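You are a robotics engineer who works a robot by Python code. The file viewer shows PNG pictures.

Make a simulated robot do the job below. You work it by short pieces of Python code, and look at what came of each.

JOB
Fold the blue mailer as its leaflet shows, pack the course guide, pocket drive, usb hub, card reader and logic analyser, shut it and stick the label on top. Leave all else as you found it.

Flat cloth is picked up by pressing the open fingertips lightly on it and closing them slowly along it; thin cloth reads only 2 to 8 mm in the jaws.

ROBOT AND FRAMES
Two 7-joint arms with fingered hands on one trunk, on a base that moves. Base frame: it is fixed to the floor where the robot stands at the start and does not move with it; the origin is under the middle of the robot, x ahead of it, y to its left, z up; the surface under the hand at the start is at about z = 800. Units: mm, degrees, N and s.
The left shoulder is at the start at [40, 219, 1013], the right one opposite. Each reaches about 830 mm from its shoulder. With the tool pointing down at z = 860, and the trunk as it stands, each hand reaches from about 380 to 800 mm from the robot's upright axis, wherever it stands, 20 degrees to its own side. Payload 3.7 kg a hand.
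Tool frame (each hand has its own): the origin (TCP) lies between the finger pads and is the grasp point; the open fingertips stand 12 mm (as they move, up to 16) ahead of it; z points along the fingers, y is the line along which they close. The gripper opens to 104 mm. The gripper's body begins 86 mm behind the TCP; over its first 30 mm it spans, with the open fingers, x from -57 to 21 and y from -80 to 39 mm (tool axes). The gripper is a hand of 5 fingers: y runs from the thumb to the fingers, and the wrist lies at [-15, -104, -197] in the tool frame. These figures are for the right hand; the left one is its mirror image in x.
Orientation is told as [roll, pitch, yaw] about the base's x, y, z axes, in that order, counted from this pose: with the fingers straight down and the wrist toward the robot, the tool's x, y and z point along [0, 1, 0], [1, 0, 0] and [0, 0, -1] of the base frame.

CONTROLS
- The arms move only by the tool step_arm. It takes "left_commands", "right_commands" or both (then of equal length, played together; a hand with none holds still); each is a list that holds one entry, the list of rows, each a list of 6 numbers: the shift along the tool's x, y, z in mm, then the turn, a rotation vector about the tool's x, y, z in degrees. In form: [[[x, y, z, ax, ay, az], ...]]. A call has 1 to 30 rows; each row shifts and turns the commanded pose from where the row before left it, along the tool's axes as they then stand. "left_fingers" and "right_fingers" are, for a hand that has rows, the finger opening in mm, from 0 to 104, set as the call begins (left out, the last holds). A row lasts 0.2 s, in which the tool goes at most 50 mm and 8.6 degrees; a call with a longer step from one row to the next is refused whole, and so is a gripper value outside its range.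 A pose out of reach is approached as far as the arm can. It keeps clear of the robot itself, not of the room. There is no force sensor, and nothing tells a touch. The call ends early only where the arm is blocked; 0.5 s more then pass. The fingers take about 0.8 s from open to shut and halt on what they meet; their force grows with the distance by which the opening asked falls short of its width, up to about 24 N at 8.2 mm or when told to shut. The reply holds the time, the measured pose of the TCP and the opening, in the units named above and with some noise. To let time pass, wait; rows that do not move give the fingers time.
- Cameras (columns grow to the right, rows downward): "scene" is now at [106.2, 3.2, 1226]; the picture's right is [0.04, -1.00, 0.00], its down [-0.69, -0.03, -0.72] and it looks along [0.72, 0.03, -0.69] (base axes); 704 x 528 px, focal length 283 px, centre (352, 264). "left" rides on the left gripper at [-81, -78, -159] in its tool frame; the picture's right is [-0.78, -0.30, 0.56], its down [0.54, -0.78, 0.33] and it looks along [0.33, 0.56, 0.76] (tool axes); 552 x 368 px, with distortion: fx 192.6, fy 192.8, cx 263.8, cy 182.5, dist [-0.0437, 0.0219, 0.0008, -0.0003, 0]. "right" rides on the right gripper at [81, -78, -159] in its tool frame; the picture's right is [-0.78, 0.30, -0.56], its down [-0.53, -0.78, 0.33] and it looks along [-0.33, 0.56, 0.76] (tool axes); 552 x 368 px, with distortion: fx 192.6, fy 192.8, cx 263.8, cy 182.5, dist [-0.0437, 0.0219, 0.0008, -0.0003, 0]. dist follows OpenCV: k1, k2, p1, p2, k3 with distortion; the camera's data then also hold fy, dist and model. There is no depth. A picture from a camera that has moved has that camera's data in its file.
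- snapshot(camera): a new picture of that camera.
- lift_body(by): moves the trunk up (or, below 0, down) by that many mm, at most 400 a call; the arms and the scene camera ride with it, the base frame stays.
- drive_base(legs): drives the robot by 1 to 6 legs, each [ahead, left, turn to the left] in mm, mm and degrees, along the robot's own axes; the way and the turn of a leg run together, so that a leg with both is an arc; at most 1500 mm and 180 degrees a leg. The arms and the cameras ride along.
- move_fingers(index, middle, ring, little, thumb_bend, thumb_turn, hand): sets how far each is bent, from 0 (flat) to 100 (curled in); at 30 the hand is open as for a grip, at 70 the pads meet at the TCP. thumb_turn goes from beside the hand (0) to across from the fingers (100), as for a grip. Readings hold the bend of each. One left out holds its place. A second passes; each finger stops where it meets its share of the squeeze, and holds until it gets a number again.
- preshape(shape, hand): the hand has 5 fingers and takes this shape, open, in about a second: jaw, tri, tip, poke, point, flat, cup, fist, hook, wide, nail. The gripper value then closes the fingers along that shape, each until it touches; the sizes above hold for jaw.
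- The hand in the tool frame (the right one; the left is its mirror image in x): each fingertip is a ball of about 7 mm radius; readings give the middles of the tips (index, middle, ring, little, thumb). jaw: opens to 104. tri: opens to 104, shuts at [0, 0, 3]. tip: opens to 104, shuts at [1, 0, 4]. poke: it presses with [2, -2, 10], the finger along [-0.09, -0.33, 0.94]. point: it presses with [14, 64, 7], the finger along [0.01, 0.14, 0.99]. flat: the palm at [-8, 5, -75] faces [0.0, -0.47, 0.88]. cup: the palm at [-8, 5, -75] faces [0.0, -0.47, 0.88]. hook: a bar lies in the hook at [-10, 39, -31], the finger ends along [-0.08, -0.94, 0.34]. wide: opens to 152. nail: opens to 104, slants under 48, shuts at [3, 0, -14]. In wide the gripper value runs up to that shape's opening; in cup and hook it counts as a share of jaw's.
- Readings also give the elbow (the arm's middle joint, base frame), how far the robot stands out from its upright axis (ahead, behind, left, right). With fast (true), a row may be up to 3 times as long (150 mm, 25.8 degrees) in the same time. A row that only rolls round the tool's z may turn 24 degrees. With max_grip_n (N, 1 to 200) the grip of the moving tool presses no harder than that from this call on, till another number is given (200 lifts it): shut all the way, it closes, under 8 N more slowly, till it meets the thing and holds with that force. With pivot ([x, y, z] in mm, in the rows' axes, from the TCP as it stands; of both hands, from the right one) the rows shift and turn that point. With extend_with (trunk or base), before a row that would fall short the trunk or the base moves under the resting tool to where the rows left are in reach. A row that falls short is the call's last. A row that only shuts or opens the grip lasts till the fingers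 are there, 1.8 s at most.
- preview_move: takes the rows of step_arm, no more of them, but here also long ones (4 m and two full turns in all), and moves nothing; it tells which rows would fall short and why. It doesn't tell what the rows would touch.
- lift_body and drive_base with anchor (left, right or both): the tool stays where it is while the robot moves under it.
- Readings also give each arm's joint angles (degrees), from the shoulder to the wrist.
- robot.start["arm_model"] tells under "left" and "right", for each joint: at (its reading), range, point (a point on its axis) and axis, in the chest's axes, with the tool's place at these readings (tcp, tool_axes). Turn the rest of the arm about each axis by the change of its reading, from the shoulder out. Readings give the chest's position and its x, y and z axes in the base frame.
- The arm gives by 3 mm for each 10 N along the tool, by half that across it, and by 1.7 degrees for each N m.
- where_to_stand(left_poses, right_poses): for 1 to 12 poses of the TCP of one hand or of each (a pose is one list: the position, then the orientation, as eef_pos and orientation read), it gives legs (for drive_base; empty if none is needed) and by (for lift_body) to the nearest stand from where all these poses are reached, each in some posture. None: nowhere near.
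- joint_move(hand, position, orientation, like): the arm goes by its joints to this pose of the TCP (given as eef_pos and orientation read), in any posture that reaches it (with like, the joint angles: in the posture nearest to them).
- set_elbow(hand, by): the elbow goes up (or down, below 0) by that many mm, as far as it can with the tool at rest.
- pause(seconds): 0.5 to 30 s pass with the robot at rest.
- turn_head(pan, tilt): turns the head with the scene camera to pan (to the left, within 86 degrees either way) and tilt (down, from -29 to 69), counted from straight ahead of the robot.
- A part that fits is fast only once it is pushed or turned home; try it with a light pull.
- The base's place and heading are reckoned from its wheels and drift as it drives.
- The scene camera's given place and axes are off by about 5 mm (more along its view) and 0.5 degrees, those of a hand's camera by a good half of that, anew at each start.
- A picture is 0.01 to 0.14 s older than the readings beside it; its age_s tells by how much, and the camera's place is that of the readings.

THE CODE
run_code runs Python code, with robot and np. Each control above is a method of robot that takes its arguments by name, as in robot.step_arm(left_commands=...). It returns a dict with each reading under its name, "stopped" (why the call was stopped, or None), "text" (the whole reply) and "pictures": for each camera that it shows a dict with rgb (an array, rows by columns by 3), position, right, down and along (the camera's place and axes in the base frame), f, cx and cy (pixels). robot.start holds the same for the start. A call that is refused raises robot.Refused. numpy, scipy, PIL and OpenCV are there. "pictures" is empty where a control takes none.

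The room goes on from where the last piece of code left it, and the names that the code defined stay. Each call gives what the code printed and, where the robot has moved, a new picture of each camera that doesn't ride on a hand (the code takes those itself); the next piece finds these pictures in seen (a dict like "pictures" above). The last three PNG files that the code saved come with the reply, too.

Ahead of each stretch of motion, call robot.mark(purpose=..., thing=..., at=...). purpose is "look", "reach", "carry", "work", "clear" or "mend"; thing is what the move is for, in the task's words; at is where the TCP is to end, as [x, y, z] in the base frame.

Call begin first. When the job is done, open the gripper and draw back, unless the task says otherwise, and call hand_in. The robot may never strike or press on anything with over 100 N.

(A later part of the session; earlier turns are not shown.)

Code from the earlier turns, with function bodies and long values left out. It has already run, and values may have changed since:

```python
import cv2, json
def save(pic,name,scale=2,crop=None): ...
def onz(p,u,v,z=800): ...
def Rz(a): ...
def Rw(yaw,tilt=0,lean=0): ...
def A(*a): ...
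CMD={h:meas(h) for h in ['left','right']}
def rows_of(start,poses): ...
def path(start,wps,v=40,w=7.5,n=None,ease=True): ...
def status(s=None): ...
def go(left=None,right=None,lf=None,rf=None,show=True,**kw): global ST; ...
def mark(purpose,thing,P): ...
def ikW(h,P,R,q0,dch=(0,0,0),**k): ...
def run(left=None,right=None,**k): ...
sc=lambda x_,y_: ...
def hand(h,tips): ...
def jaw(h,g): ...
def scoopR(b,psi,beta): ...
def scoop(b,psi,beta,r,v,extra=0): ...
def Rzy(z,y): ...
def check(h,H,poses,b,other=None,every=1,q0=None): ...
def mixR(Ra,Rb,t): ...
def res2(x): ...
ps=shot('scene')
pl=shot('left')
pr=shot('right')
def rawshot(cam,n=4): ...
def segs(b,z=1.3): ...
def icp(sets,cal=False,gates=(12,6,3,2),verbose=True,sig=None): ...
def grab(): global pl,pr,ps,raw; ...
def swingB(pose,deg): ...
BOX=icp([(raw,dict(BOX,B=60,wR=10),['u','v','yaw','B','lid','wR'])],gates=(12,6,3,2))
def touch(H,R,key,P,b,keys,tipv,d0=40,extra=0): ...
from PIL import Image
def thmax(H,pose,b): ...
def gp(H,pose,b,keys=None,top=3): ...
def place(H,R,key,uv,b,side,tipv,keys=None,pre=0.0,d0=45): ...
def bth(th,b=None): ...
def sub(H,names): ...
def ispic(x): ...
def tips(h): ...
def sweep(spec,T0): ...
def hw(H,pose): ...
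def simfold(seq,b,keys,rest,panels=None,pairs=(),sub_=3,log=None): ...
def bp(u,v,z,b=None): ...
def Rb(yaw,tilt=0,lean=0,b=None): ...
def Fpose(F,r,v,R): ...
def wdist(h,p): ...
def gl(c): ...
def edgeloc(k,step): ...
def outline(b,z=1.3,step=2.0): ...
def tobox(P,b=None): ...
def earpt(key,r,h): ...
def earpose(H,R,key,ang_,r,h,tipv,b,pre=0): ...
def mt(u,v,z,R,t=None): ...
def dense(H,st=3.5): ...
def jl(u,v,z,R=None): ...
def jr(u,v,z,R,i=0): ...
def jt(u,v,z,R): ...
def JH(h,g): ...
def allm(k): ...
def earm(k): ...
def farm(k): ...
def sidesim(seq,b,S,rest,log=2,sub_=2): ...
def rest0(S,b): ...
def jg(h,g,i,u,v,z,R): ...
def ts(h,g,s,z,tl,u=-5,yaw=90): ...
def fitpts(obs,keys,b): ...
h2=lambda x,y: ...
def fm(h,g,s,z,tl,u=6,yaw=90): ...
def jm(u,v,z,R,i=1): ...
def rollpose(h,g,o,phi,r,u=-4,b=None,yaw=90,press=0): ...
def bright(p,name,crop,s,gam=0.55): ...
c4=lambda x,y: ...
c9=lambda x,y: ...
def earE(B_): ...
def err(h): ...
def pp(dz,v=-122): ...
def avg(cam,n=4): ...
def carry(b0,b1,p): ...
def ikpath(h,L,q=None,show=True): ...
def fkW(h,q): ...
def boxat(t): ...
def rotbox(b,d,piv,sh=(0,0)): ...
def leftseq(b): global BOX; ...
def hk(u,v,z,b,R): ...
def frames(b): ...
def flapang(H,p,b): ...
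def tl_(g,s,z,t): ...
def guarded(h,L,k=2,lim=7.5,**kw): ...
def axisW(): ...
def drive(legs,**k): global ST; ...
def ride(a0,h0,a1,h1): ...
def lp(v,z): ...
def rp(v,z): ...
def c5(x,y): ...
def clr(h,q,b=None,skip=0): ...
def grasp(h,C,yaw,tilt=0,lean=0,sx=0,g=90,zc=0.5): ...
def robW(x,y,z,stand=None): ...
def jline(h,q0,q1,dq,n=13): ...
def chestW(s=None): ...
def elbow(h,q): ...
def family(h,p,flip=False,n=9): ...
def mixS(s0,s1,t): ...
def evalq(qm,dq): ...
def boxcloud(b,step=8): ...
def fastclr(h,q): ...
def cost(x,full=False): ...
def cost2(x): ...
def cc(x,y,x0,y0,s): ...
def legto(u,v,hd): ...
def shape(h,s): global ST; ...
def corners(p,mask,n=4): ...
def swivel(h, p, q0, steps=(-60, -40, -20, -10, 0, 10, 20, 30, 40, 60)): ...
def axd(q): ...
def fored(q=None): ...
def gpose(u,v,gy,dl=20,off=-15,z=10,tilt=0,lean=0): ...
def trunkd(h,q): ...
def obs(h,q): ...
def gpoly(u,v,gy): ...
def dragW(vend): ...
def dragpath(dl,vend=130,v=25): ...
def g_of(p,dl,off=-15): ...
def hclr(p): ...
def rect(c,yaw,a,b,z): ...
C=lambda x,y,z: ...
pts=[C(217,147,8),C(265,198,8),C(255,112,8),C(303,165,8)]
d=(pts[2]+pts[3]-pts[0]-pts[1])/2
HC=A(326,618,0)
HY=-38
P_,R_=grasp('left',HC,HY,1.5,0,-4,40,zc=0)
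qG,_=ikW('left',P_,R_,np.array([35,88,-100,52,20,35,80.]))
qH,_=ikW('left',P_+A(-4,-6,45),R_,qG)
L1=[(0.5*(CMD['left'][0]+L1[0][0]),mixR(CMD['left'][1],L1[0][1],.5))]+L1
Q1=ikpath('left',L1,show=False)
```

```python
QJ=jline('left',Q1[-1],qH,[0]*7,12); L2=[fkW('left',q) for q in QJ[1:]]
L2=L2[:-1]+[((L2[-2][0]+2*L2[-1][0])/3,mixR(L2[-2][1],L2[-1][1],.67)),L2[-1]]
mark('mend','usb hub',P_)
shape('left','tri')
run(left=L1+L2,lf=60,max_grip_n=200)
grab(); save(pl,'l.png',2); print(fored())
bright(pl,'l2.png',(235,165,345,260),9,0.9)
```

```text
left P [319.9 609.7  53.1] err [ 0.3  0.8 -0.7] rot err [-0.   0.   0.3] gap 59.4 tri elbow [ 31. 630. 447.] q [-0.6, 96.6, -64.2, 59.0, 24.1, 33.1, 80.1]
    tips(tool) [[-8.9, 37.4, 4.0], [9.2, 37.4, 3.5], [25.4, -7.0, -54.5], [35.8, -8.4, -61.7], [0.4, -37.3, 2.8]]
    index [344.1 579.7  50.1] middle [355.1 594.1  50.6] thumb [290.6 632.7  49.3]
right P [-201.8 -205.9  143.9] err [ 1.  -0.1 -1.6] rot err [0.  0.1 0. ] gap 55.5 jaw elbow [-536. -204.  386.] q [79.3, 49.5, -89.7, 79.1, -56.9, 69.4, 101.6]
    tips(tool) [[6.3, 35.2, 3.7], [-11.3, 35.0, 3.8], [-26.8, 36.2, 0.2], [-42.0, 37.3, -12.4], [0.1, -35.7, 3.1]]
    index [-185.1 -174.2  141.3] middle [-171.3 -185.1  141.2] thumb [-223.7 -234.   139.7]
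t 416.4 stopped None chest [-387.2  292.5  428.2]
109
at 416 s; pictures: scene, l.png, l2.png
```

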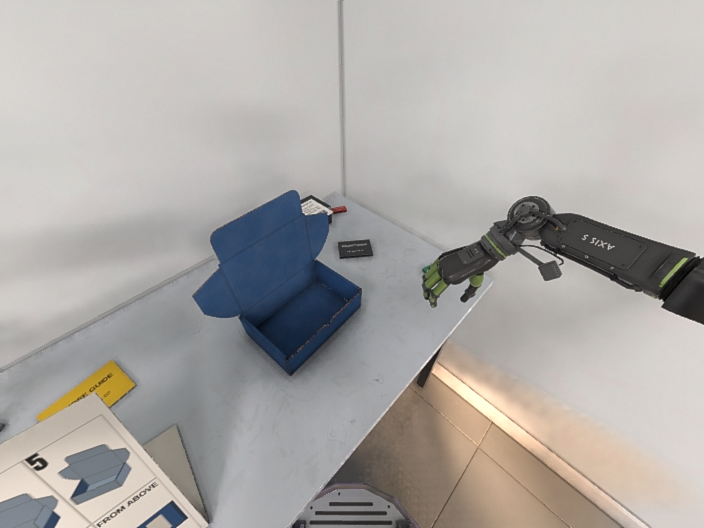

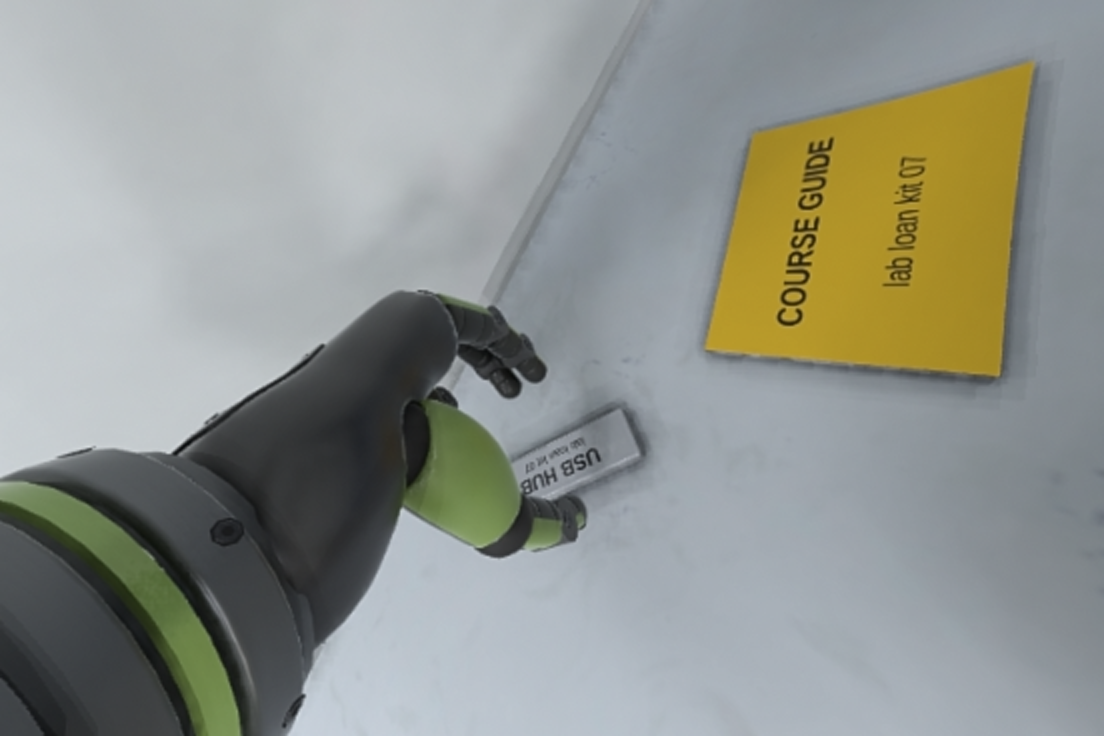

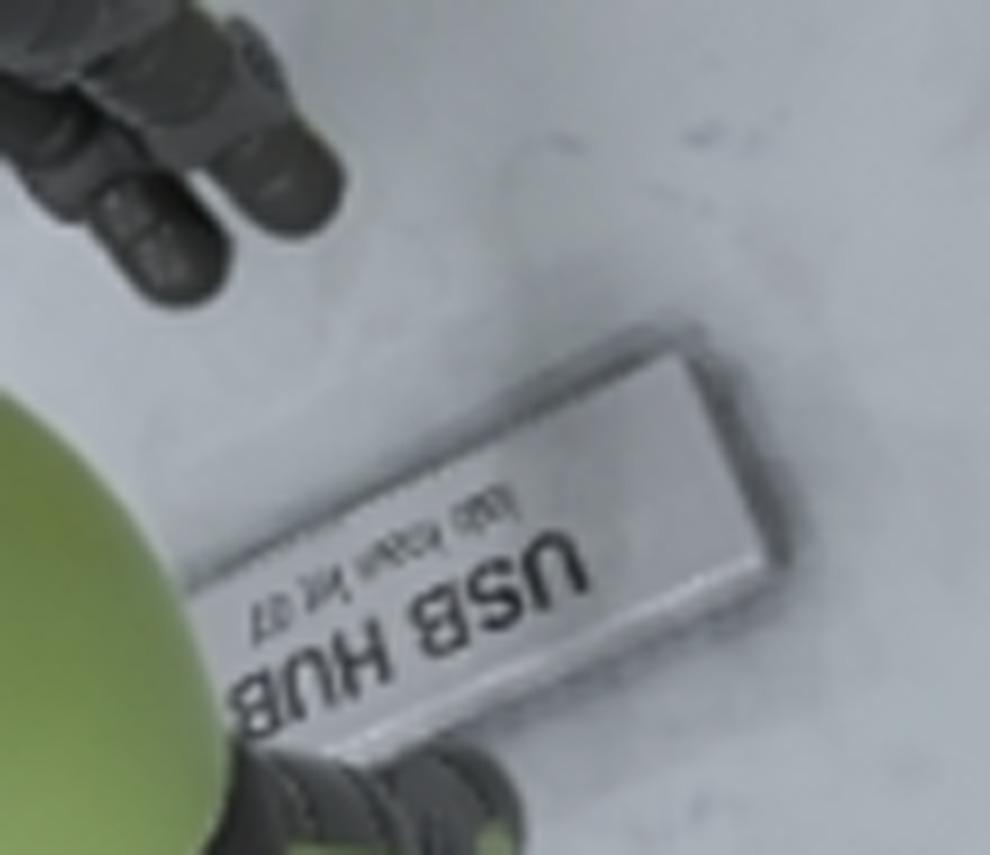

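```python
C=lambda x,y,z:onz(pl,*cc(x,y,235,165,9),z)
z=8
a,b,c_,d_=C(678,350,z),C(765,555,z),C(195,595,z),C(330,752,z)
print(np.round([a,b,c_,d_,C(395,630,z)],1),np.linalg.norm(a-b),np.degrees(np.arctan2(*(c_-a)[1::-1]))-90,np.degrees(np.arctan2(*(d_-b)[1::-1]))-90)
G4=np.array([onz(pl,x/2-.5,y/2-.5,1) for x,y in ((706,349),(753,132),(1035,62),(1000,376))]); print(np.round(G4,1),G4.mean(0),[round(np.linalg.norm(G4[i]-G4[i-1]),1) for i in range(4)])
bright(pl,'l2.png',(345,160,515,200),6,0.9)
```

```text
[[308.7 576.8   8. ]
 [287.5 595.2   8. ]
 [360.3 635.6   8. ]
 [329.1 642.9   8. ]
 [328.3 625.    8. ]] 27.99988372389598 -41.31783454859968 -41.10375609431941
[[280.8 528.5   1. ]
 [308.5 381.    1. ]
 [203.7 364.8   1. ]
 [177.8 510.6   1. ]] [242.69 446.22   1.  ] [np.float64(104.5), np.float64(150.0), np.float64(106.1), np.float64(148.0)]
at 416 s; pictures: l2.png
```

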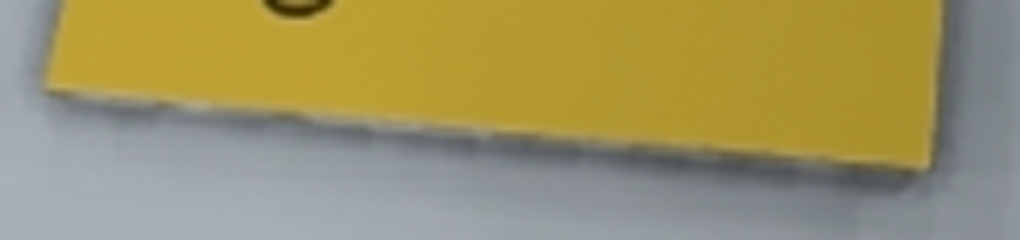

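```python
HC=A(330,622.3,0); R_=Rw(-41,3,0); P_=HC+A(0,0,8.3)
L=path(CMD['left'],[(P_+A(0,0,18),R_),(P_,R_,10)],v=22)
Q=ikpath('left',L); print([fored(q) for q in Q])
mark('reach','usb hub',P_)
run(left=L,lf=46)
print(tips('left'))
```

```text
[324. 614.  45.] [ -1.  93. -63.  54.  21.  36.  81.] 0.1 dq 5
   [330. 622.  30.] [  0.  88. -61.  45.  16.  40.  82.] 0.2 dq 9
   [330. 622.  19.] [  1.  85. -60.  42.  14.  42.  82.] 0.0 dq 3
   [330. 622.  11.] [  2.  84. -60.  40.  12.  42.  82.] 0.3 dq 2
   [330. 622.   8.] [  2.  83. -60.  39.  12.  42.  82.] 0.1 dq 1
[101, 85, 75, 69, 66]
left P [331.3 623.2  11.2] err [1.3 0.9 2.9] rot err [ 0.2 -0.2 -0.2] gap 45.4 tri elbow [ 32. 624. 375.] q [2.4, 83.6, -60.1, 40.0, 11.8, 42.1, 82.2]
    tips(tool) [[-8.1, 28.9, 4.3], [9.0, 30.4, 3.1], [25.2, -6.8, -56.9], [35.8, -8.4, -61.7], [-0.3, -29.0, 2.9]]
    index [347.9 597.9   8.4] middle [360.2 609.9   9.7] thumb [309.5 642.    6.8]
right P [-202.2 -206.2  143.8] err [ 0.6 -0.3 -1.7] rot err [0.  0.1 0. ] gap 55.5 jaw elbow [-531. -206.  388.] q [79.3, 49.4, -89.7, 79.1, -57.0, 69.3, 101.7]
    tips(tool) [[6.3, 35.2, 3.7], [-11.3, 35.0, 3.8], [-26.8, 36.2, 0.2], [-42.0, 37.3, -12.4], [0.1, -35.7, 3.1]]
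    index [-185.5 -174.4  141.2] middle [-171.7 -185.4  141.1] thumb [-224.1 -234.2  139.6]
t 417.9 stopped None chest [-386.9  293.   427.7]
[[347.9 597.9   8.4]
 [360.2 609.9   9.7]
 [340.4 648.4  67.8]
 [346.  657.5  72.6]
 [309.5 642.    6.8]]
at 418 s; pictures: scene
```

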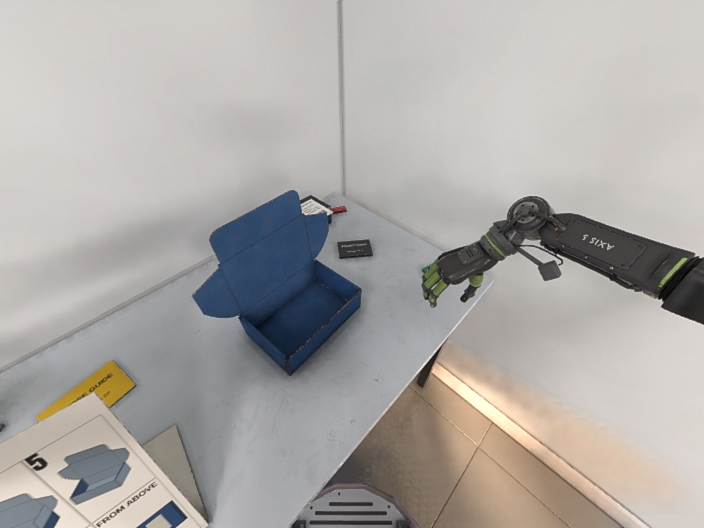

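```python
R_=Rw(-41,0,-2.5); P_=HC+A(0,0,8.3)
go(left=[(P_,R_)],lf=36)
go(left=[(P_,R_)],lf=12,max_grip_n=18)
grab(); bright(pl,'l.png',(200,130,400,320),5,0.9)
```

```text
left P [331.5 623.2   9.7] err [1.5 0.9 1.4] rot err [-0.1 -0.2  0.1] gap 35.0 tri elbow [ 35. 618. 360.] q [9.0, 80.6, -61.7, 33.4, 0.8, 47.2, 90.5]
    tips(tool) [[-8.3, 23.4, 2.8], [8.8, 23.5, 2.9], [24.3, -6.4, -58.3], [37.2, -8.2, -63.9], [-1.0, -17.9, 1.5]]
    index [343.7 601.5   7.3] middle [355.  614.3   6.5] thumb [317.3 634.1   8.2]
right P [-201.7 -206.   144. ] err [ 1.1 -0.1 -1.5] rot err [0.  0.1 0. ] gap 55.5 jaw elbow [-531. -206.  388.] q [79.4, 49.4, -89.7, 79.1, -57.0, 69.3, 101.7]
    tips(tool) [[6.3, 35.2, 3.7], [-11.3, 35.0, 3.8], [-26.8, 36.2, 0.2], [-42.0, 37.3, -12.4], [0.1, -35.7, 3.1]]
    index [-185.  -174.2  141.4] middle [-171.2 -185.2  141.3] thumb [-223.6 -234.   139.8]
t 418.7 stopped None chest [-386.4  293.3  427.6]
left P [332.  623.2   9.9] err [2.  0.9 1.6] rot err [-0.1 -0.3  0.2] gap 29.6 tri elbow [ 35. 618. 360.] q [8.8, 80.7, -61.6, 33.4, 1.1, 47.1, 90.4]
    tips(tool) [[-9.4, 21.1, 4.3], [8.2, 21.5, 2.7], [25.4, -6.4, -63.7], [35.8, -6.1, -69.2], [-1.0, -17.7, 2.6]]
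    index [341.7 602.2   6.1] middle [353.5 615.3   7. ] thumb [317.9 634.    7.3]
right P [-201.9 -205.9  144. ] err [ 0.9 -0.  -1.5] rot err [0.  0.1 0. ] gap 55.5 jaw elbow [-531. -206.  388.] q [79.4, 49.4, -89.7, 79.1, -57.0, 69.3, 101.7]
    tips(tool) [[6.3, 35.2, 3.7], [-11.3, 35.0, 3.8], [-26.8, 36.2, 0.2], [-42.0, 37.3, -12.4], [0.1, -35.7, 3.1]]
    index [-185.2 -174.2  141.4] middle [-171.4 -185.1  141.3] thumb [-223.8 -234.   139.8]
t 419.4 stopped None chest [-386.3  293.3  427.6]
at 419 s; pictures: scene, l.png
```

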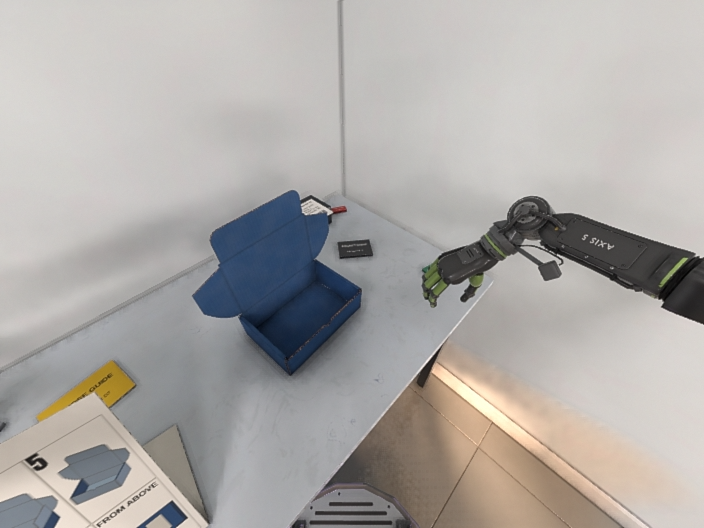

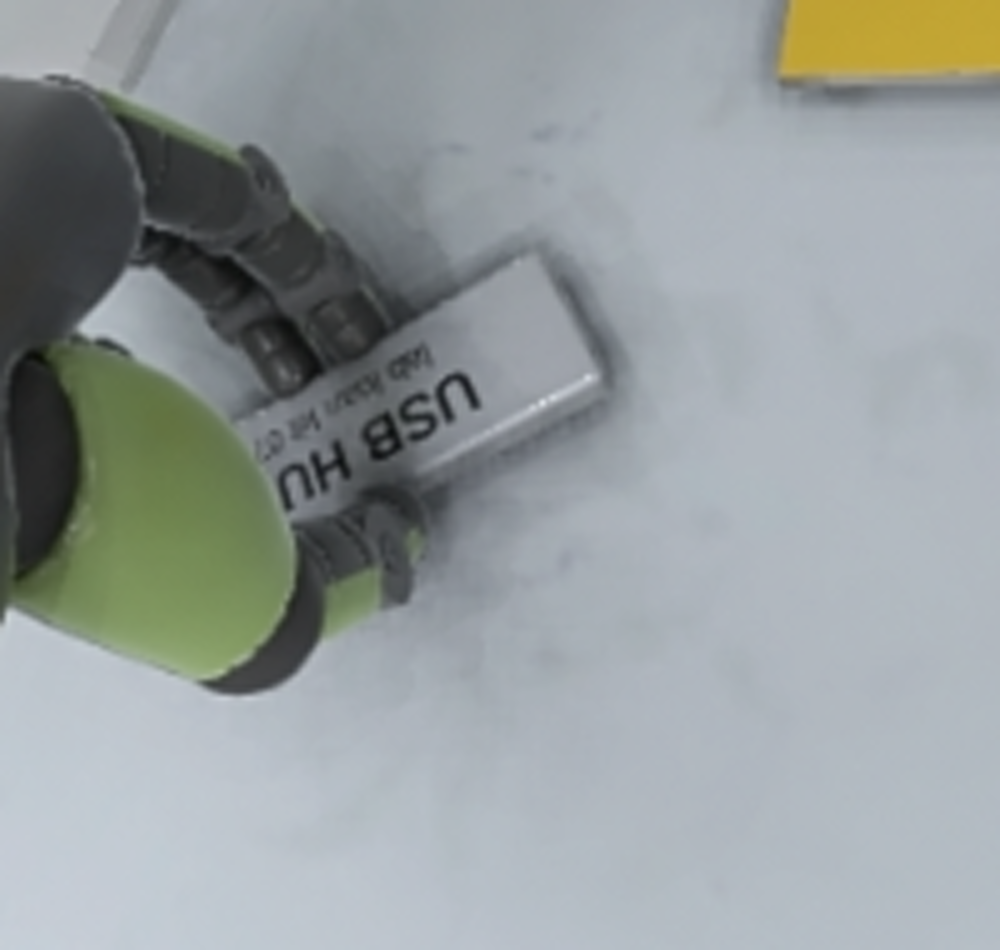

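```python
mark('carry','usb hub',bp(-2,60,14))
L=[(P_+A(0,0,1),R_),(P_+A(0,0,7),R_),(P_+A(-1,-1,15),R_),(P_+A(-4,-5,23),R_),(P_+A(-8,-11,28),R_)]
Q=ikpath('left',L); print([fored(q) for q in Q])
go(left=L)
grab(); bright(pl,'l.png',(200,130,400,320),5,0.9); pl_h1=pl
```

```text
[330. 622.   9.] [  9.  81. -62.  34.   1.  47.  91.] 0.0 dq 1
   [330. 622.  15.] [  8.  82. -62.  36.   2.  46.  91.] 0.1 dq 2
   [329. 621.  23.] [  7.  84. -62.  39.   3.  45.  91.] 0.0 dq 3
   [326. 617.  31.] [  5.  87. -62.  44.   6.  43.  90.] 0.0 dq 5
   [322. 611.  36.] [  4.  90. -63.  48.   9.  41.  89.] 0.0 dq 4
[68, 73, 81, 89, 96]
left P [322.6 612.4  37. ] err [0.6 1.1 0.7] rot err [-0.1 -0.2  0.1] gap 28.6 tri elbow [ 33. 629. 413.] q [3.3, 90.3, -62.7, 48.6, 10.5, 40.9, 87.8]
    tips(tool) [[-9.4, 21.1, 4.3], [8.7, 21.2, 2.4], [25.7, -5.8, -64.9], [37.0, -7.0, -69.8], [-1.0, -17.7, 2.6]]
    index [332.3 591.3  33.2] middle [344.2 604.9  34.3] thumb [308.5 623.1  34.4]
right P [-201.6 -205.9  144.1] err [ 1.2  0.  -1.4] rot err [0.  0.1 0. ] gap 55.5 jaw elbow [-534. -204.  388.] q [79.3, 49.5, -89.7, 79.1, -56.9, 69.4, 101.6]
    tips(tool) [[6.3, 35.2, 3.7], [-11.3, 35.0, 3.8], [-26.8, 36.2, 0.2], [-42.0, 37.3, -12.4], [0.1, -35.7, 3.1]]
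    index [-185.  -174.1  141.5] middle [-171.2 -185.1  141.4] thumb [-223.6 -233.9  139.9]
t 421.4 stopped None chest [-386.7  292.9  428.7]
at 421 s; pictures: scene, l.png
```

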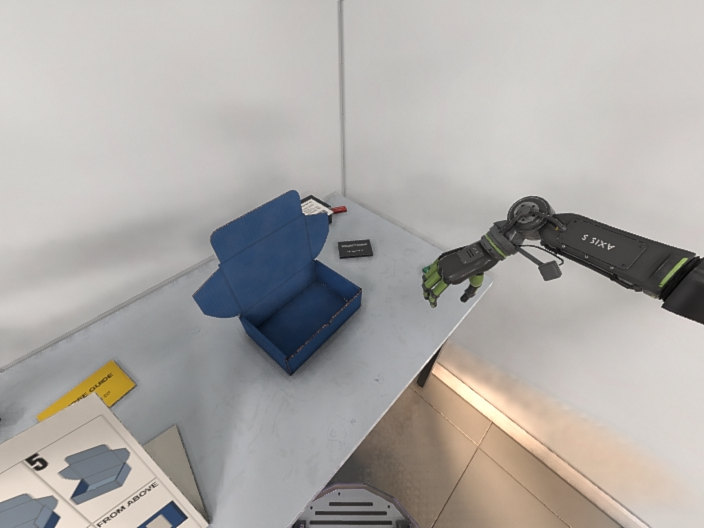

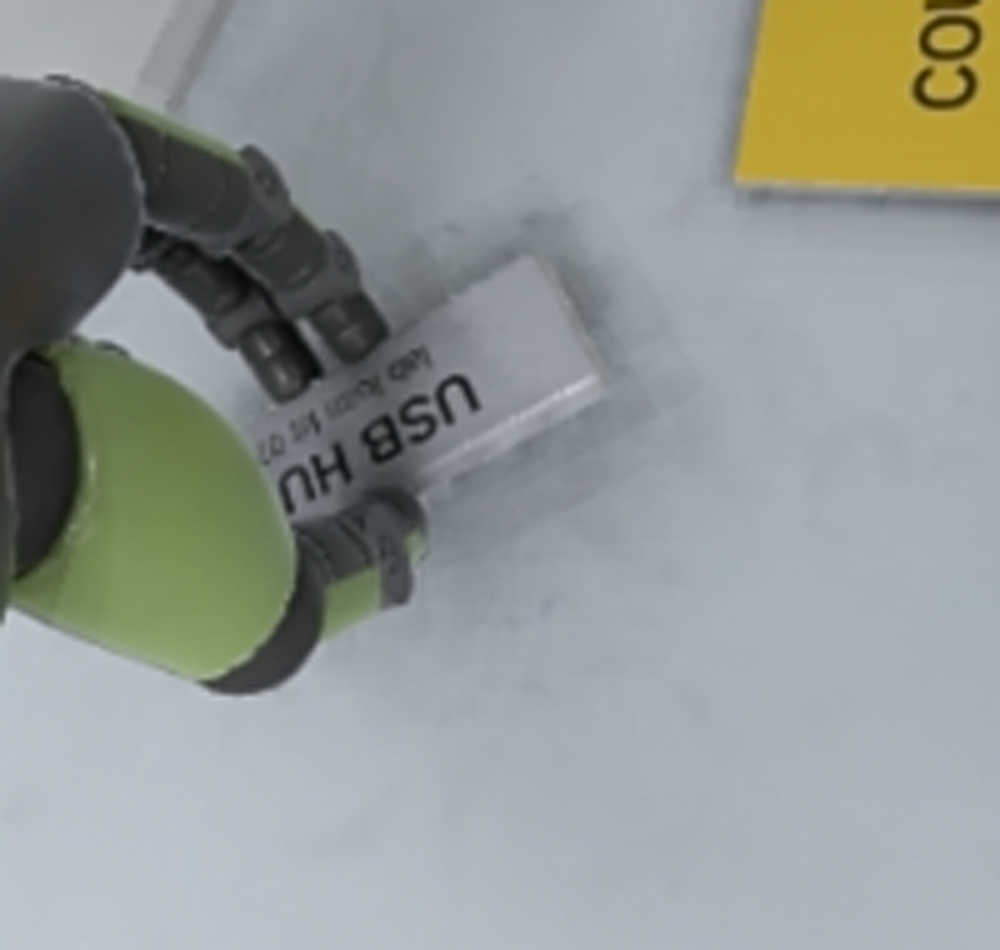

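```python
ST=robot.pause(seconds=2); status()
grab()
a=pl_h1['rgb'][165:245,240:335]; b=pl['rgb'][165:245,240:335]
Image.fromarray(cv2.resize(np.hstack([a,b]),None,fx=6,fy=6,interpolation=cv2.INTER_CUBIC)).save('l.png')
def shift(pa,pb,box):
    a=cv2.cvtColor(pa['rgb'][box[1]:box[3],box[0]:box[2]],cv2.COLOR_RGB2GRAY).astype(np.float32); b=cv2.cvtColor(pb['rgb'][box[1]:box[3],box[0]:box[2]],cv2.COLOR_RGB2GRAY).astype(np.float32)
    M=np.eye(2,3,dtype=np.float32); cv2.findTransformECC(a,b,M,cv2.MOTION_TRANSLATION); return M[:,2]
print(shift(pl_h1,pl,(272,200,302,226)),shift(pl_h1,pl,(255,230,290,255)))
```

```text
left P [322.5 612.6  36.6] err [0.5 1.3 0.3] rot err [-0.1 -0.2  0.1] gap 28.6 tri elbow [ 31. 630. 412.] q [3.3, 90.2, -62.7, 48.5, 10.4, 40.9, 87.8]
    tips(tool) [[-9.4, 21.1, 4.3], [8.7, 21.2, 2.4], [25.7, -5.8, -64.9], [37.0, -7.0, -69.8], [-1.0, -17.7, 2.6]]
    index [332.2 591.5  32.8] middle [344.2 605.2  33.9] thumb [308.4 623.3  34. ]
right P [-201.6 -205.9  144. ] err [ 1.2  0.  -1.5] rot err [0.  0.1 0. ] gap 55.5 jaw elbow [-534. -204.  388.] q [79.3, 49.5, -89.7, 79.1, -56.9, 69.4, 101.6]
    tips(tool) [[6.3, 35.2, 3.7], [-11.3, 35.0, 3.8], [-26.8, 36.2, 0.2], [-42.0, 37.3, -12.4], [0.1, -35.7, 3.1]]
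    index [-185.  -174.1  141.4] middle [-171.2 -185.1  141.3] thumb [-223.6 -233.9  139.8]
t 423.4 stopped None chest [-386.7  292.9  428.7]
[-0.01 -0.01] [0.02 0.01]
at 423 s; pictures: scene, l.png
```

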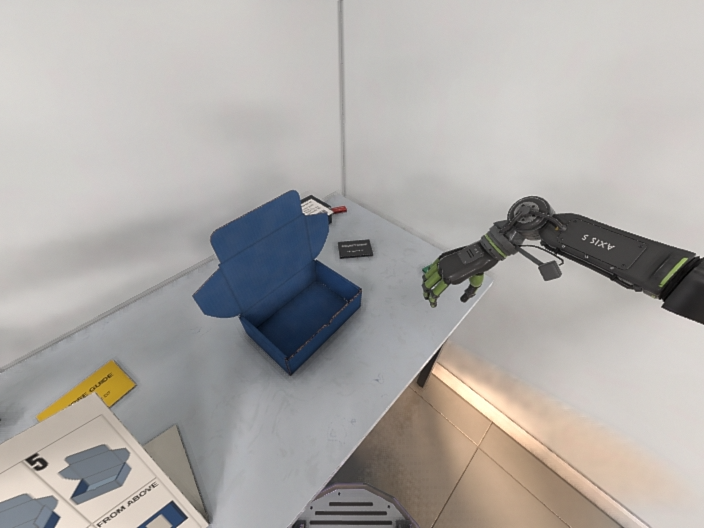

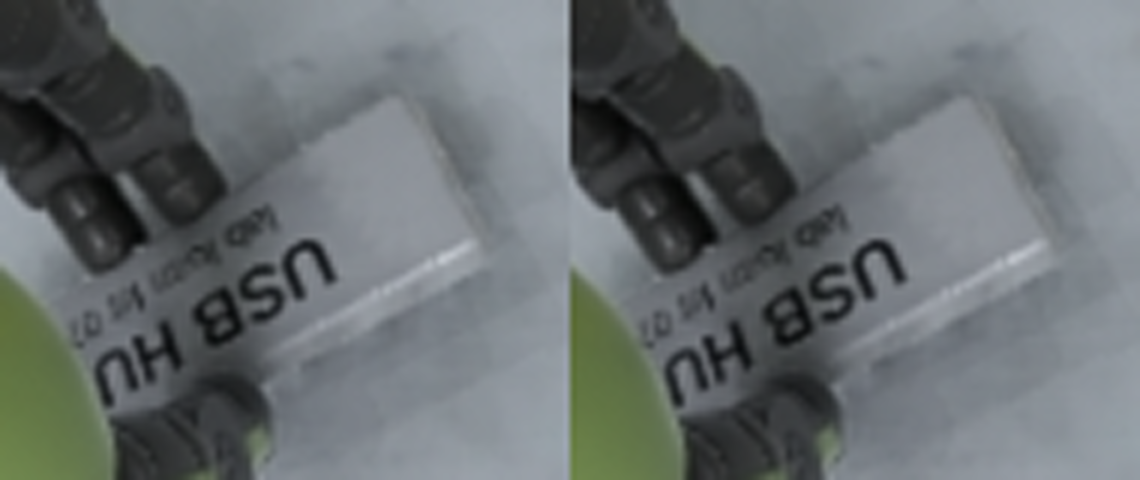

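```python
Rp=Rb(-90,0,-2.5); Pp=bp(-2,60,11)
q_now=np.array(ST['left_joint angles'])
pm=(A(185,400,170),Rw(-50,0,2))
qm,_=ikW('left',*pm,np.array([62,116,-82,126,75,-29,18.])); S=swivel('left',pm,qm)
for k in (-4,0,4,8,12):
  for dq in ([0]*7,[0,0,0,0,20,0,-20],[0,0,0,0,-15,0,15]):
    t=np.linspace(0,1,17); tt=(t*0.6+0.4*(1-np.cos(t*np.pi/2)))
    QJ=q_now+(S[k]-q_now)*tt[:,None]+(4*tt*(1-tt))[:,None]*np.array(dq)
    L2=[fkW('left',q) for q in QJ]
    d0=CMD['left'][0]-L2[0][0]; dR=CMD['left'][1]@L2[0][1].T
    L2=[(p+d0*(1-x),mixR(dR@R,R,x)) for (p,R),x in zip(L2,tt)][1:]
    L3=path(L2[-1],[(A(66,250,184),Rw(-80,-2,4)),(A(48,125,158),Rb(-90,0,0)),(Pp+A(-4,0,112),Rp,28)],v=36)
    Q=np.array(ikpath('left',L2+L3+[(Pp+A(0,0,50),Rp),(Pp,Rp)],show=False))
    print(k,dq[4],np.round(S[k]),np.round(Q[-1]),'dq',round(np.abs(np.diff(Q,axis=0)).max()),min(fored(q) for q in Q[:-2]),fored(Q[-1]),obs('left',Q[-1])[0],min(clr('left',q)[0] for q in Q[:-2]),round(Q[:,3].max()),round(max(np.degrees(np.arccos(-p[1][2,2])) for p in L2)))
```

```text
-4 0 [ 47. 115. -74. 120.  83. -24.  11.] [-63. 144.  17. 111. -33.  -9. 144.] dq 77 100 138 82 24.8 137 18
-4 20 [ 47. 115. -74. 120.  83. -24.  11.] [ 26.  37. -39.  96.  52. -58.  -9.] dq 20 23 76 -38 -45 137 22
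-4 -15 [ 47. 115. -74. 120.  83. -24.  11.] [-63. 144.  17. 111. -33.  -9. 144.] dq 75 100 138 82 24.7 137 16
0 0 [ 59. 113. -82. 120.  82. -29.   9.] [-63. 144.  17. 111. -33.  -9. 144.] dq 77 100 138 82 24.7 137 19
0 20 [ 59. 113. -82. 120.  82. -29.   9.] [ 30.  41. -46.  96.  55. -53.  -5.] dq 12 42 61 -34 -29 137 22
0 -15 [ 59. 113. -82. 120.  82. -29.   9.] [-63. 144.  17. 111. -33.  -9. 144.] dq 77 100 138 82 24.7 137 17
4 0 [ 72. 113. -90. 120.  81. -35.   7.] [ 29.  40. -45.  96.  54. -54.  -6.] dq 13 39 64 -38 -31 137 19
4 20 [ 72. 113. -90. 120.  81. -35.   7.] [ 37.  45. -57.  96.  57. -48.  -1.] dq 10 62 50 -28 -9 137 23
4 -15 [ 72. 113. -90. 120.  81. -35.   7.] [ 25.  37. -38.  96.  52. -58. -10.] dq 29 21 77 -38 -49 137 19
8 0 [ 84. 114. -99. 120.  79. -40.   6.] [ 38.  45. -58.  96.  57. -47.   0.] dq 12 65 50 -27 -6 137 20
8 20 [ 84. 114. -99. 120.  79. -40.   6.] [ 41.  47. -64.  96.  58. -45.   2.] dq 12 75 51 -25 6 137 23
8 -15 [ 84. 114. -99. 120.  79. -40.   6.] [ 31.  42. -48.  96.  55. -52.  -4.] dq 19 47 57 -31 -25 137 21
12 0 [  97.  115. -107.  120.   78.  -45.    4.] [ 44.  48. -68.  96.  59. -42.   4.] dq 17 84 55 -18 17 137 22
12 20 [  97.  115. -107.  120.   78.  -45.    4.] [ 46.  48. -71.  96.  59. -41.   5.] dq 19 89 59 -14 14 137 24
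12 -15 [  97.  115. -107.  120.   78.  -45.    4.] [ 40.  46. -62.  96.  58. -45.   2.] dq 17 72 50 -26 3 137 22
at 423 s; pictures: none, as the robot has not moved
```

```python
k=8; dq=[0,0,0,0,20,0,-20]
QJ=q_now+(S[k]-q_now)*tt[:,None]+(4*tt*(1-tt))[:,None]*np.array(dq)
L2=[fkW('left',q) for q in QJ]
d0=CMD['left'][0]-L2[0][0]; dR=CMD['left'][1]@L2[0][1].T
L2=[(p+d0*(1-x),mixR(dR@R,R,x)) for (p,R),x in zip(L2,tt)][1:]
L2=L2[:-1]+[((L2[-2][0]+2*L2[-1][0])/3,mixR(L2[-2][1],L2[-1][1],.67)),L2[-1]]
Q=ikpath('left',L2)
run(left=L2)
grab(); save(pl,'l.png',2); print(shift(pl_h1,pl,(272,200,302,226)))
```

```text
[341. 593.  49.] [  5.  90. -62.  51.  15.  38.  83.] 0.0 dq 5
   [358. 576.  63.] [  6.  92. -61.  54.  21.  34.  76.] 0.0 dq 7
   [374. 561.  78.] [  7.  93. -61.  57.  28.  30.  68.] 0.1 dq 7
   [386. 549.  93.] [  9.  94. -61.  61.  36.  27.  61.] 0.1 dq 8
   [395. 538. 108.] [ 12.  96. -62.  65.  44.  23.  53.] 0.1 dq 8
   [399. 528. 120.] [ 15.  97. -64.  69.  51.  18.  45.] 0.2 dq 8
   [398. 518. 130.] [ 20.  99. -66.  74.  59.  14.  37.] 0.3 dq 8
   [391. 509. 138.] [ 26. 100. -69.  78.  67.   9.  28.] 0.2 dq 9
   [379. 498. 143.] [ 35. 102. -75.  83.  74.   3.  19.] 0.2 dq 9
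   [362. 485. 147.] [ 48. 103. -82.  88.  70.  -4.  21.] 0.3 dq 12
   [340. 471. 150.] [ 48. 105. -81.  93.  70.  -8.  21.] 0.0 dq 5
   [313. 456. 153.] [ 46. 107. -79.  99.  74. -12.  19.] 0.1 dq 5
   [283. 441. 156.] [ 45. 109. -76. 104.  78. -15.  15.] 0.1 dq 5
   [251. 426. 160.] [ 44. 111. -75. 109.  81. -17.  13.] 0.0 dq 5
   [218. 412. 165.] [ 44. 113. -74. 115.  83. -20.  11.] 0.0 dq 6
   [196. 404. 168.] [ 44. 114. -73. 119.  83. -22.  11.] 0.0 dq 4
   [185. 400. 170.] [ 44. 115. -72. 120.  83. -23.  11.] 0.1 dq 2
left P [185.8 400.2 173. ] err [0.8 0.2 3. ] rot err [ 0.3  0.1 -0.2] gap 27.8 tri elbow [-48. 683. 501.] q [52.2, 114.4, -76.4, 120.4, 84.4, -27.7, 8.5]
    tips(tool) [[-7.2, 21.3, 4.4], [8.9, 20.3, 3.3], [25.7, -5.8, -64.9], [37.0, -7.0, -69.8], [-1.0, -17.7, 2.6]]
    index [194.  379.3 168.2] middle [205.7 390.4 169.9] thumb [173.8 413.2 170.5]
right P [-201.7 -206.   143.9] err [ 1.1 -0.1 -1.6] rot err [0.  0.1 0. ] gap 55.5 jaw elbow [-531. -201.  385.] q [79.8, 49.5, -89.6, 79.3, -56.9, 69.6, 102.0]
    tips(tool) [[6.3, 35.2, 3.7], [-11.3, 35.0, 3.8], [-26.8, 36.2, 0.2], [-42.0, 37.3, -12.4], [0.1, -35.7, 3.1]]
    index [-185.  -174.2  141.3] middle [-171.2 -185.2  141.2] thumb [-223.6 -234.   139.7]
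t 427.6 stopped None chest [-386.4  292.7  423.8]
[ 0.25 -0.45]
at 428 s; pictures: scene, l.png
```

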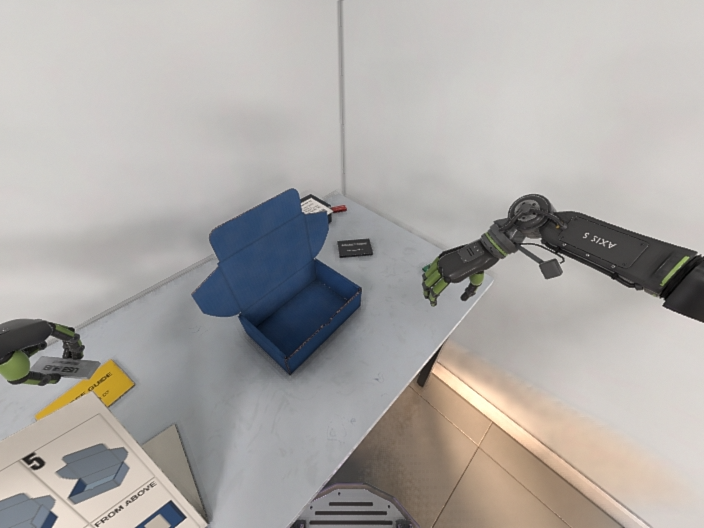

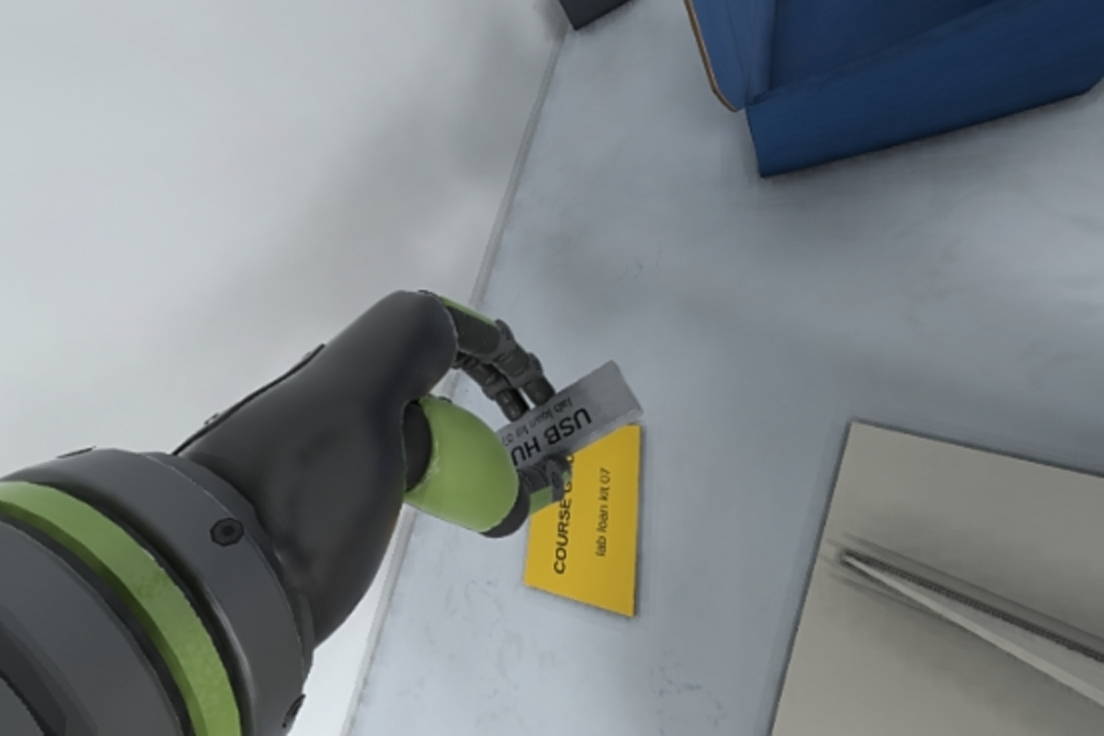

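```python
q_now=np.array(ST['left_joint angles'])
L3=path(CMD['left'],[(A(66,250,184),Rw(-80,-2,4)),(A(48,125,158),Rb(-90,0,0)),(Pp+A(-4,0,112),Rp,28)],v=38)
S=swivel('left',CMD['left'],q_now)
for k in (0,4,8,12,16,20):
    if k in S:
        Q=np.array(ikpath('left',L3+[(Pp+A(0,0,50),Rp),(Pp,Rp)],S[k],show=False))
        print(k,np.round(S[k]),np.round(elbow('left',S[k])),np.round(Q[-1]),fored(Q[-1]),obs('left',Q[-1])[0],min(clr('left',q)[0] for q in Q[:-2]),round(Q[:,3].max()),round(Q[:,1].max()))
HT=dense(hand('left',np.array(ST['left_fingertips'])))
print(gp(HT,(Pp,Rp),BOX,top=3))
```

```text
0 [ 52. 114. -77. 121.  84. -27.   9.] [-48. 685. 497.] [ 46.  48. -70.  96.  60. -42.   6.] 59 -14 20 137 115
4 [ 65. 114. -85. 121.  82. -32.   8.] [-54. 694. 472.] [ 55.  50. -82.  96.  61. -37.  10.] 77 7 24.5 137 114
8 [ 77. 114. -93. 121.  81. -38.   6.] [-60. 700. 447.] [ 63.  50. -94.  96.  61. -31.  15.] 90 19 24.5 137 114
12 [  90.  114. -101.  121.   79.  -43.    5.] [-65. 704. 421.] [  71.   49. -105.   96.   61.  -27.   21.] 98 29 24.5 137 114
16 [ 102.  116. -109.  121.   77.  -49.    3.] [-70. 704. 392.] [  78.   47. -115.   96.   60.  -22.   27.] 107 40 24.5 137 116
20 [ 114.  118. -116.  121.   75.  -55.    1.] [-75. 701. 361.] [  83.   45. -123.   96.   57.  -18.   35.] 114 50 24.5 137 118
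[(-0.9, 'base', 'index3', (-9, 39, 9)), (12.1, 'iL', 'thenar', (-4, 225, -24)), (14.3, 'sL', 'thenar', (-5, 237, 10))]
at 428 s; pictures: none, as the robot has not moved
```

```python
run(left=L3)
grab(); save(pl,'l.png',2); print(shift(pl_h1,pl,(272,200,302,226)))
q_now=np.array(ST['left_joint angles']); S=swivel('left',CMD['left'],q_now)
for k in (0,4,8,12,16):
    Q=np.array(ikpath('left',[(Pp+A(0,0,80),Rp),(Pp+A(0,0,40),Rp),(Pp,Rp)],S[k],show=False))
    print(k,np.round(S[k]),np.round(elbow('left',S[k])),np.round(Q[-1]),fored(Q[-1]),obs('left',Q[-1])[0])
```

```text
left P [ 56.7  59.2 123.5] err [-2.4 -0.9  0.5] rot err [ 0.2 -0.4 -0. ] gap 27.7 tri elbow [ 94. 461. 327.] q [57.4, 53.3, -68.1, 108.8, 65.3, -54.6, 12.2]
    tips(tool) [[-7.2, 21.3, 4.4], [8.9, 20.3, 3.3], [25.7, -5.8, -64.9], [37.0, -7.0, -69.8], [-1.0, -17.7, 2.6]]
    index [ 50.2  37.7 119.3] middle [ 66.2  39.3 119.8] thumb [ 55.   76.9 121. ]
right P [-204.1 -205.8  144.3] err [-1.3  0.1 -1.2] rot err [-0.1  0.1  0. ] gap 55.5 jaw elbow [-534. -202.  385.] q [79.6, 49.7, -89.7, 79.7, -57.0, 69.3, 102.1]
    tips(tool) [[6.3, 35.2, 3.7], [-11.3, 35.0, 3.8], [-26.8, 36.2, 0.2], [-42.0, 37.3, -12.4], [0.1, -35.7, 3.1]]
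    index [-187.5 -174.   141.7] middle [-173.7 -185.   141.6] thumb [-226.1 -233.8  140.1]
t 430.7 stopped None chest [-387.1  290.4  426.8]
[-0.9  -1.57]
0 [ 57.  54. -68. 108.  66. -54.  11.] [ 95. 458. 323.] [ 47.  49. -72.  96.  60. -40.   6.] 61 -11
4 [ 66.  55. -80. 108.  68. -48.  14.] [103. 456. 350.] [ 56.  50. -84.  96.  61. -35.  11.] 79 9
8 [ 75.  56. -91. 108.  70. -43.  17.] [109. 452. 376.] [ 64.  50. -95.  96.  61. -30.  16.] 91 20
12 [  84.   55. -103.  108.   71.  -38.   20.] [113. 445. 402.] [  71.   49. -106.   96.   61.  -26.   21.] 99 30
16 [  93.   53. -114.  108.   72.  -32.   23.] [115. 435. 429.] [  78.   47. -116.   96.   59.  -21.   28.] 107 41
at 431 s; pictures: scene, l.png
```

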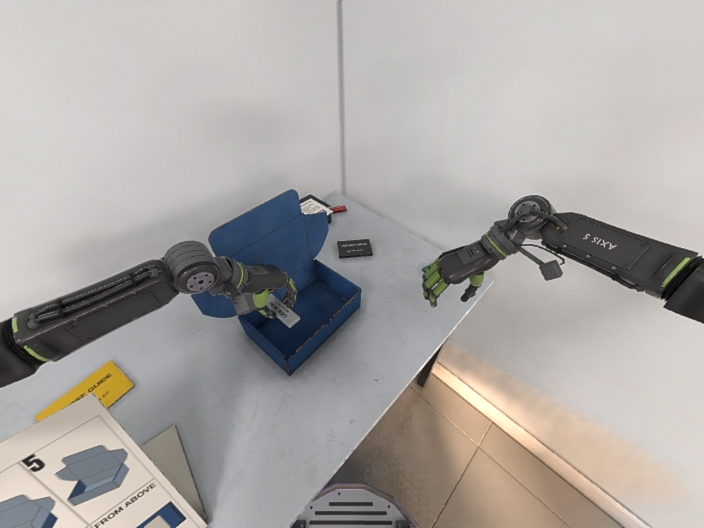

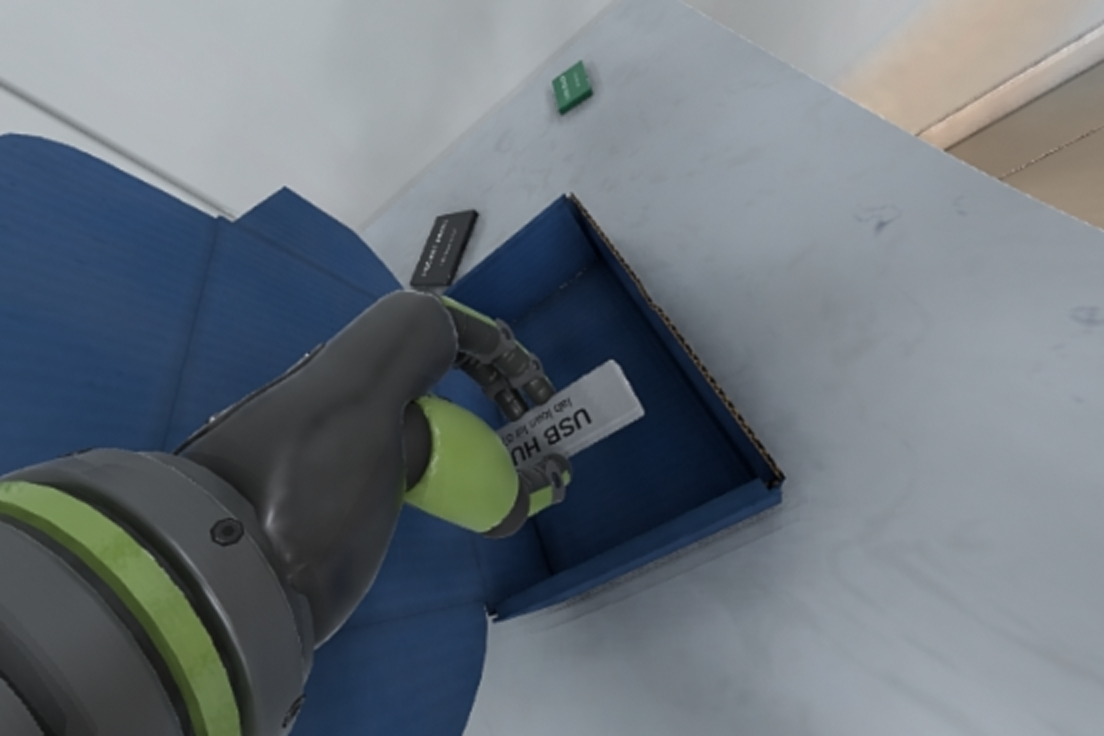

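```python
ST=robot.set_elbow(hand='left',by=70); status()
Pp=bp(0,62,12.5)
L=path(CMD['left'],[(Pp+A(0,0,70),Rp),(Pp+A(0,0,14),Rp),(Pp,Rp,7)],v=28)
Q=ikpath('left',L,show=False); print([fored(q) for q in Q]); print([gp(HT,p,BOX,top=1)[0][:3] for p in L])
if min(fored(q) for q in Q)>75:
    run(left=L)
    grab(); save(pl,'l.png',2)
```

```text
left P [ 57.1  57.8 124.3] err [-2.  -2.4  1.3] rot err [ 0.1 -0.4  0.1] gap 27.7 tri elbow [110. 449. 393.] q [81.9, 55.1, -99.2, 109.0, 70.0, -40.5, 20.0]
    tips(tool) [[-7.2, 21.3, 4.4], [8.9, 20.3, 3.3], [25.7, -5.8, -64.9], [37.0, -7.0, -69.8], [-1.0, -17.7, 2.6]]
    index [ 50.6  36.2 120.1] middle [ 66.7  37.8 120.6] thumb [ 55.4  75.4 121.8]
right P [-204.  -205.8  144.2] err [-1.2  0.1 -1.3] rot err [-0.1  0.1  0. ] gap 55.5 jaw elbow [-534. -205.  386.] q [79.8, 49.8, -89.6, 79.8, -57.0, 69.5, 102.3]
    tips(tool) [[6.3, 35.2, 3.7], [-11.3, 35.0, 3.8], [-26.8, 36.2, 0.2], [-42.0, 37.3, -12.4], [0.1, -35.7, 3.1]]
    index [-187.4 -174.   141.6] middle [-173.6 -185.   141.5] thumb [-226.  -233.8  140. ]
t 432.1 stopped None chest [-385.6  291.4  423.2]
[127, 117, 108, 101, 99, 98, 98]
[(29.3, 'lid', 'palm'), (22.9, 'iL', 'thumb2'), (11.6, 'iL', 'thumb2'), (10.4, 'iL', 'thenar'), (8.0, 'base', 'index3'), (1.6, 'base', 'index3'), (0.6, 'base', 'index3')]
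left P [64.6 61.6 14. ] err [-0.5 -0.6  1.5] rot err [ 0.  -0.4 -0.1] gap 28.4 tri elbow [100. 427. 344.] q [68.9, 50.0, -102.0, 97.2, 60.3, -27.9, 20.0]
    tips(tool) [[-7.2, 21.3, 4.4], [8.9, 21.7, 3.0], [25.7, -5.8, -64.9], [37.0, -7.0, -69.8], [1.1, -17.4, 1.5]]
    index [58.  40.1  9.9] middle [74.1 40.2 10.7] thumb [65.  79.  12.5]
right P [-204.4 -206.   144.1] err [-1.6 -0.1 -1.4] rot err [-0.1  0.1  0. ] gap 55.5 jaw elbow [-537. -204.  386.] q [79.6, 49.7, -89.7, 79.6, -57.0, 69.3, 102.0]
    tips(tool) [[6.3, 35.2, 3.7], [-11.3, 35.0, 3.8], [-26.8, 36.2, 0.2], [-42.0, 37.3, -12.4], [0.1, -35.7, 3.1]]
    index [-187.7 -174.3  141.5] middle [-173.9 -185.2  141.4] thumb [-226.3 -234.1  139.9]
t 434.0 stopped None chest [-387.   290.8  425.5]
at 434 s; pictures: scene, l.png
```

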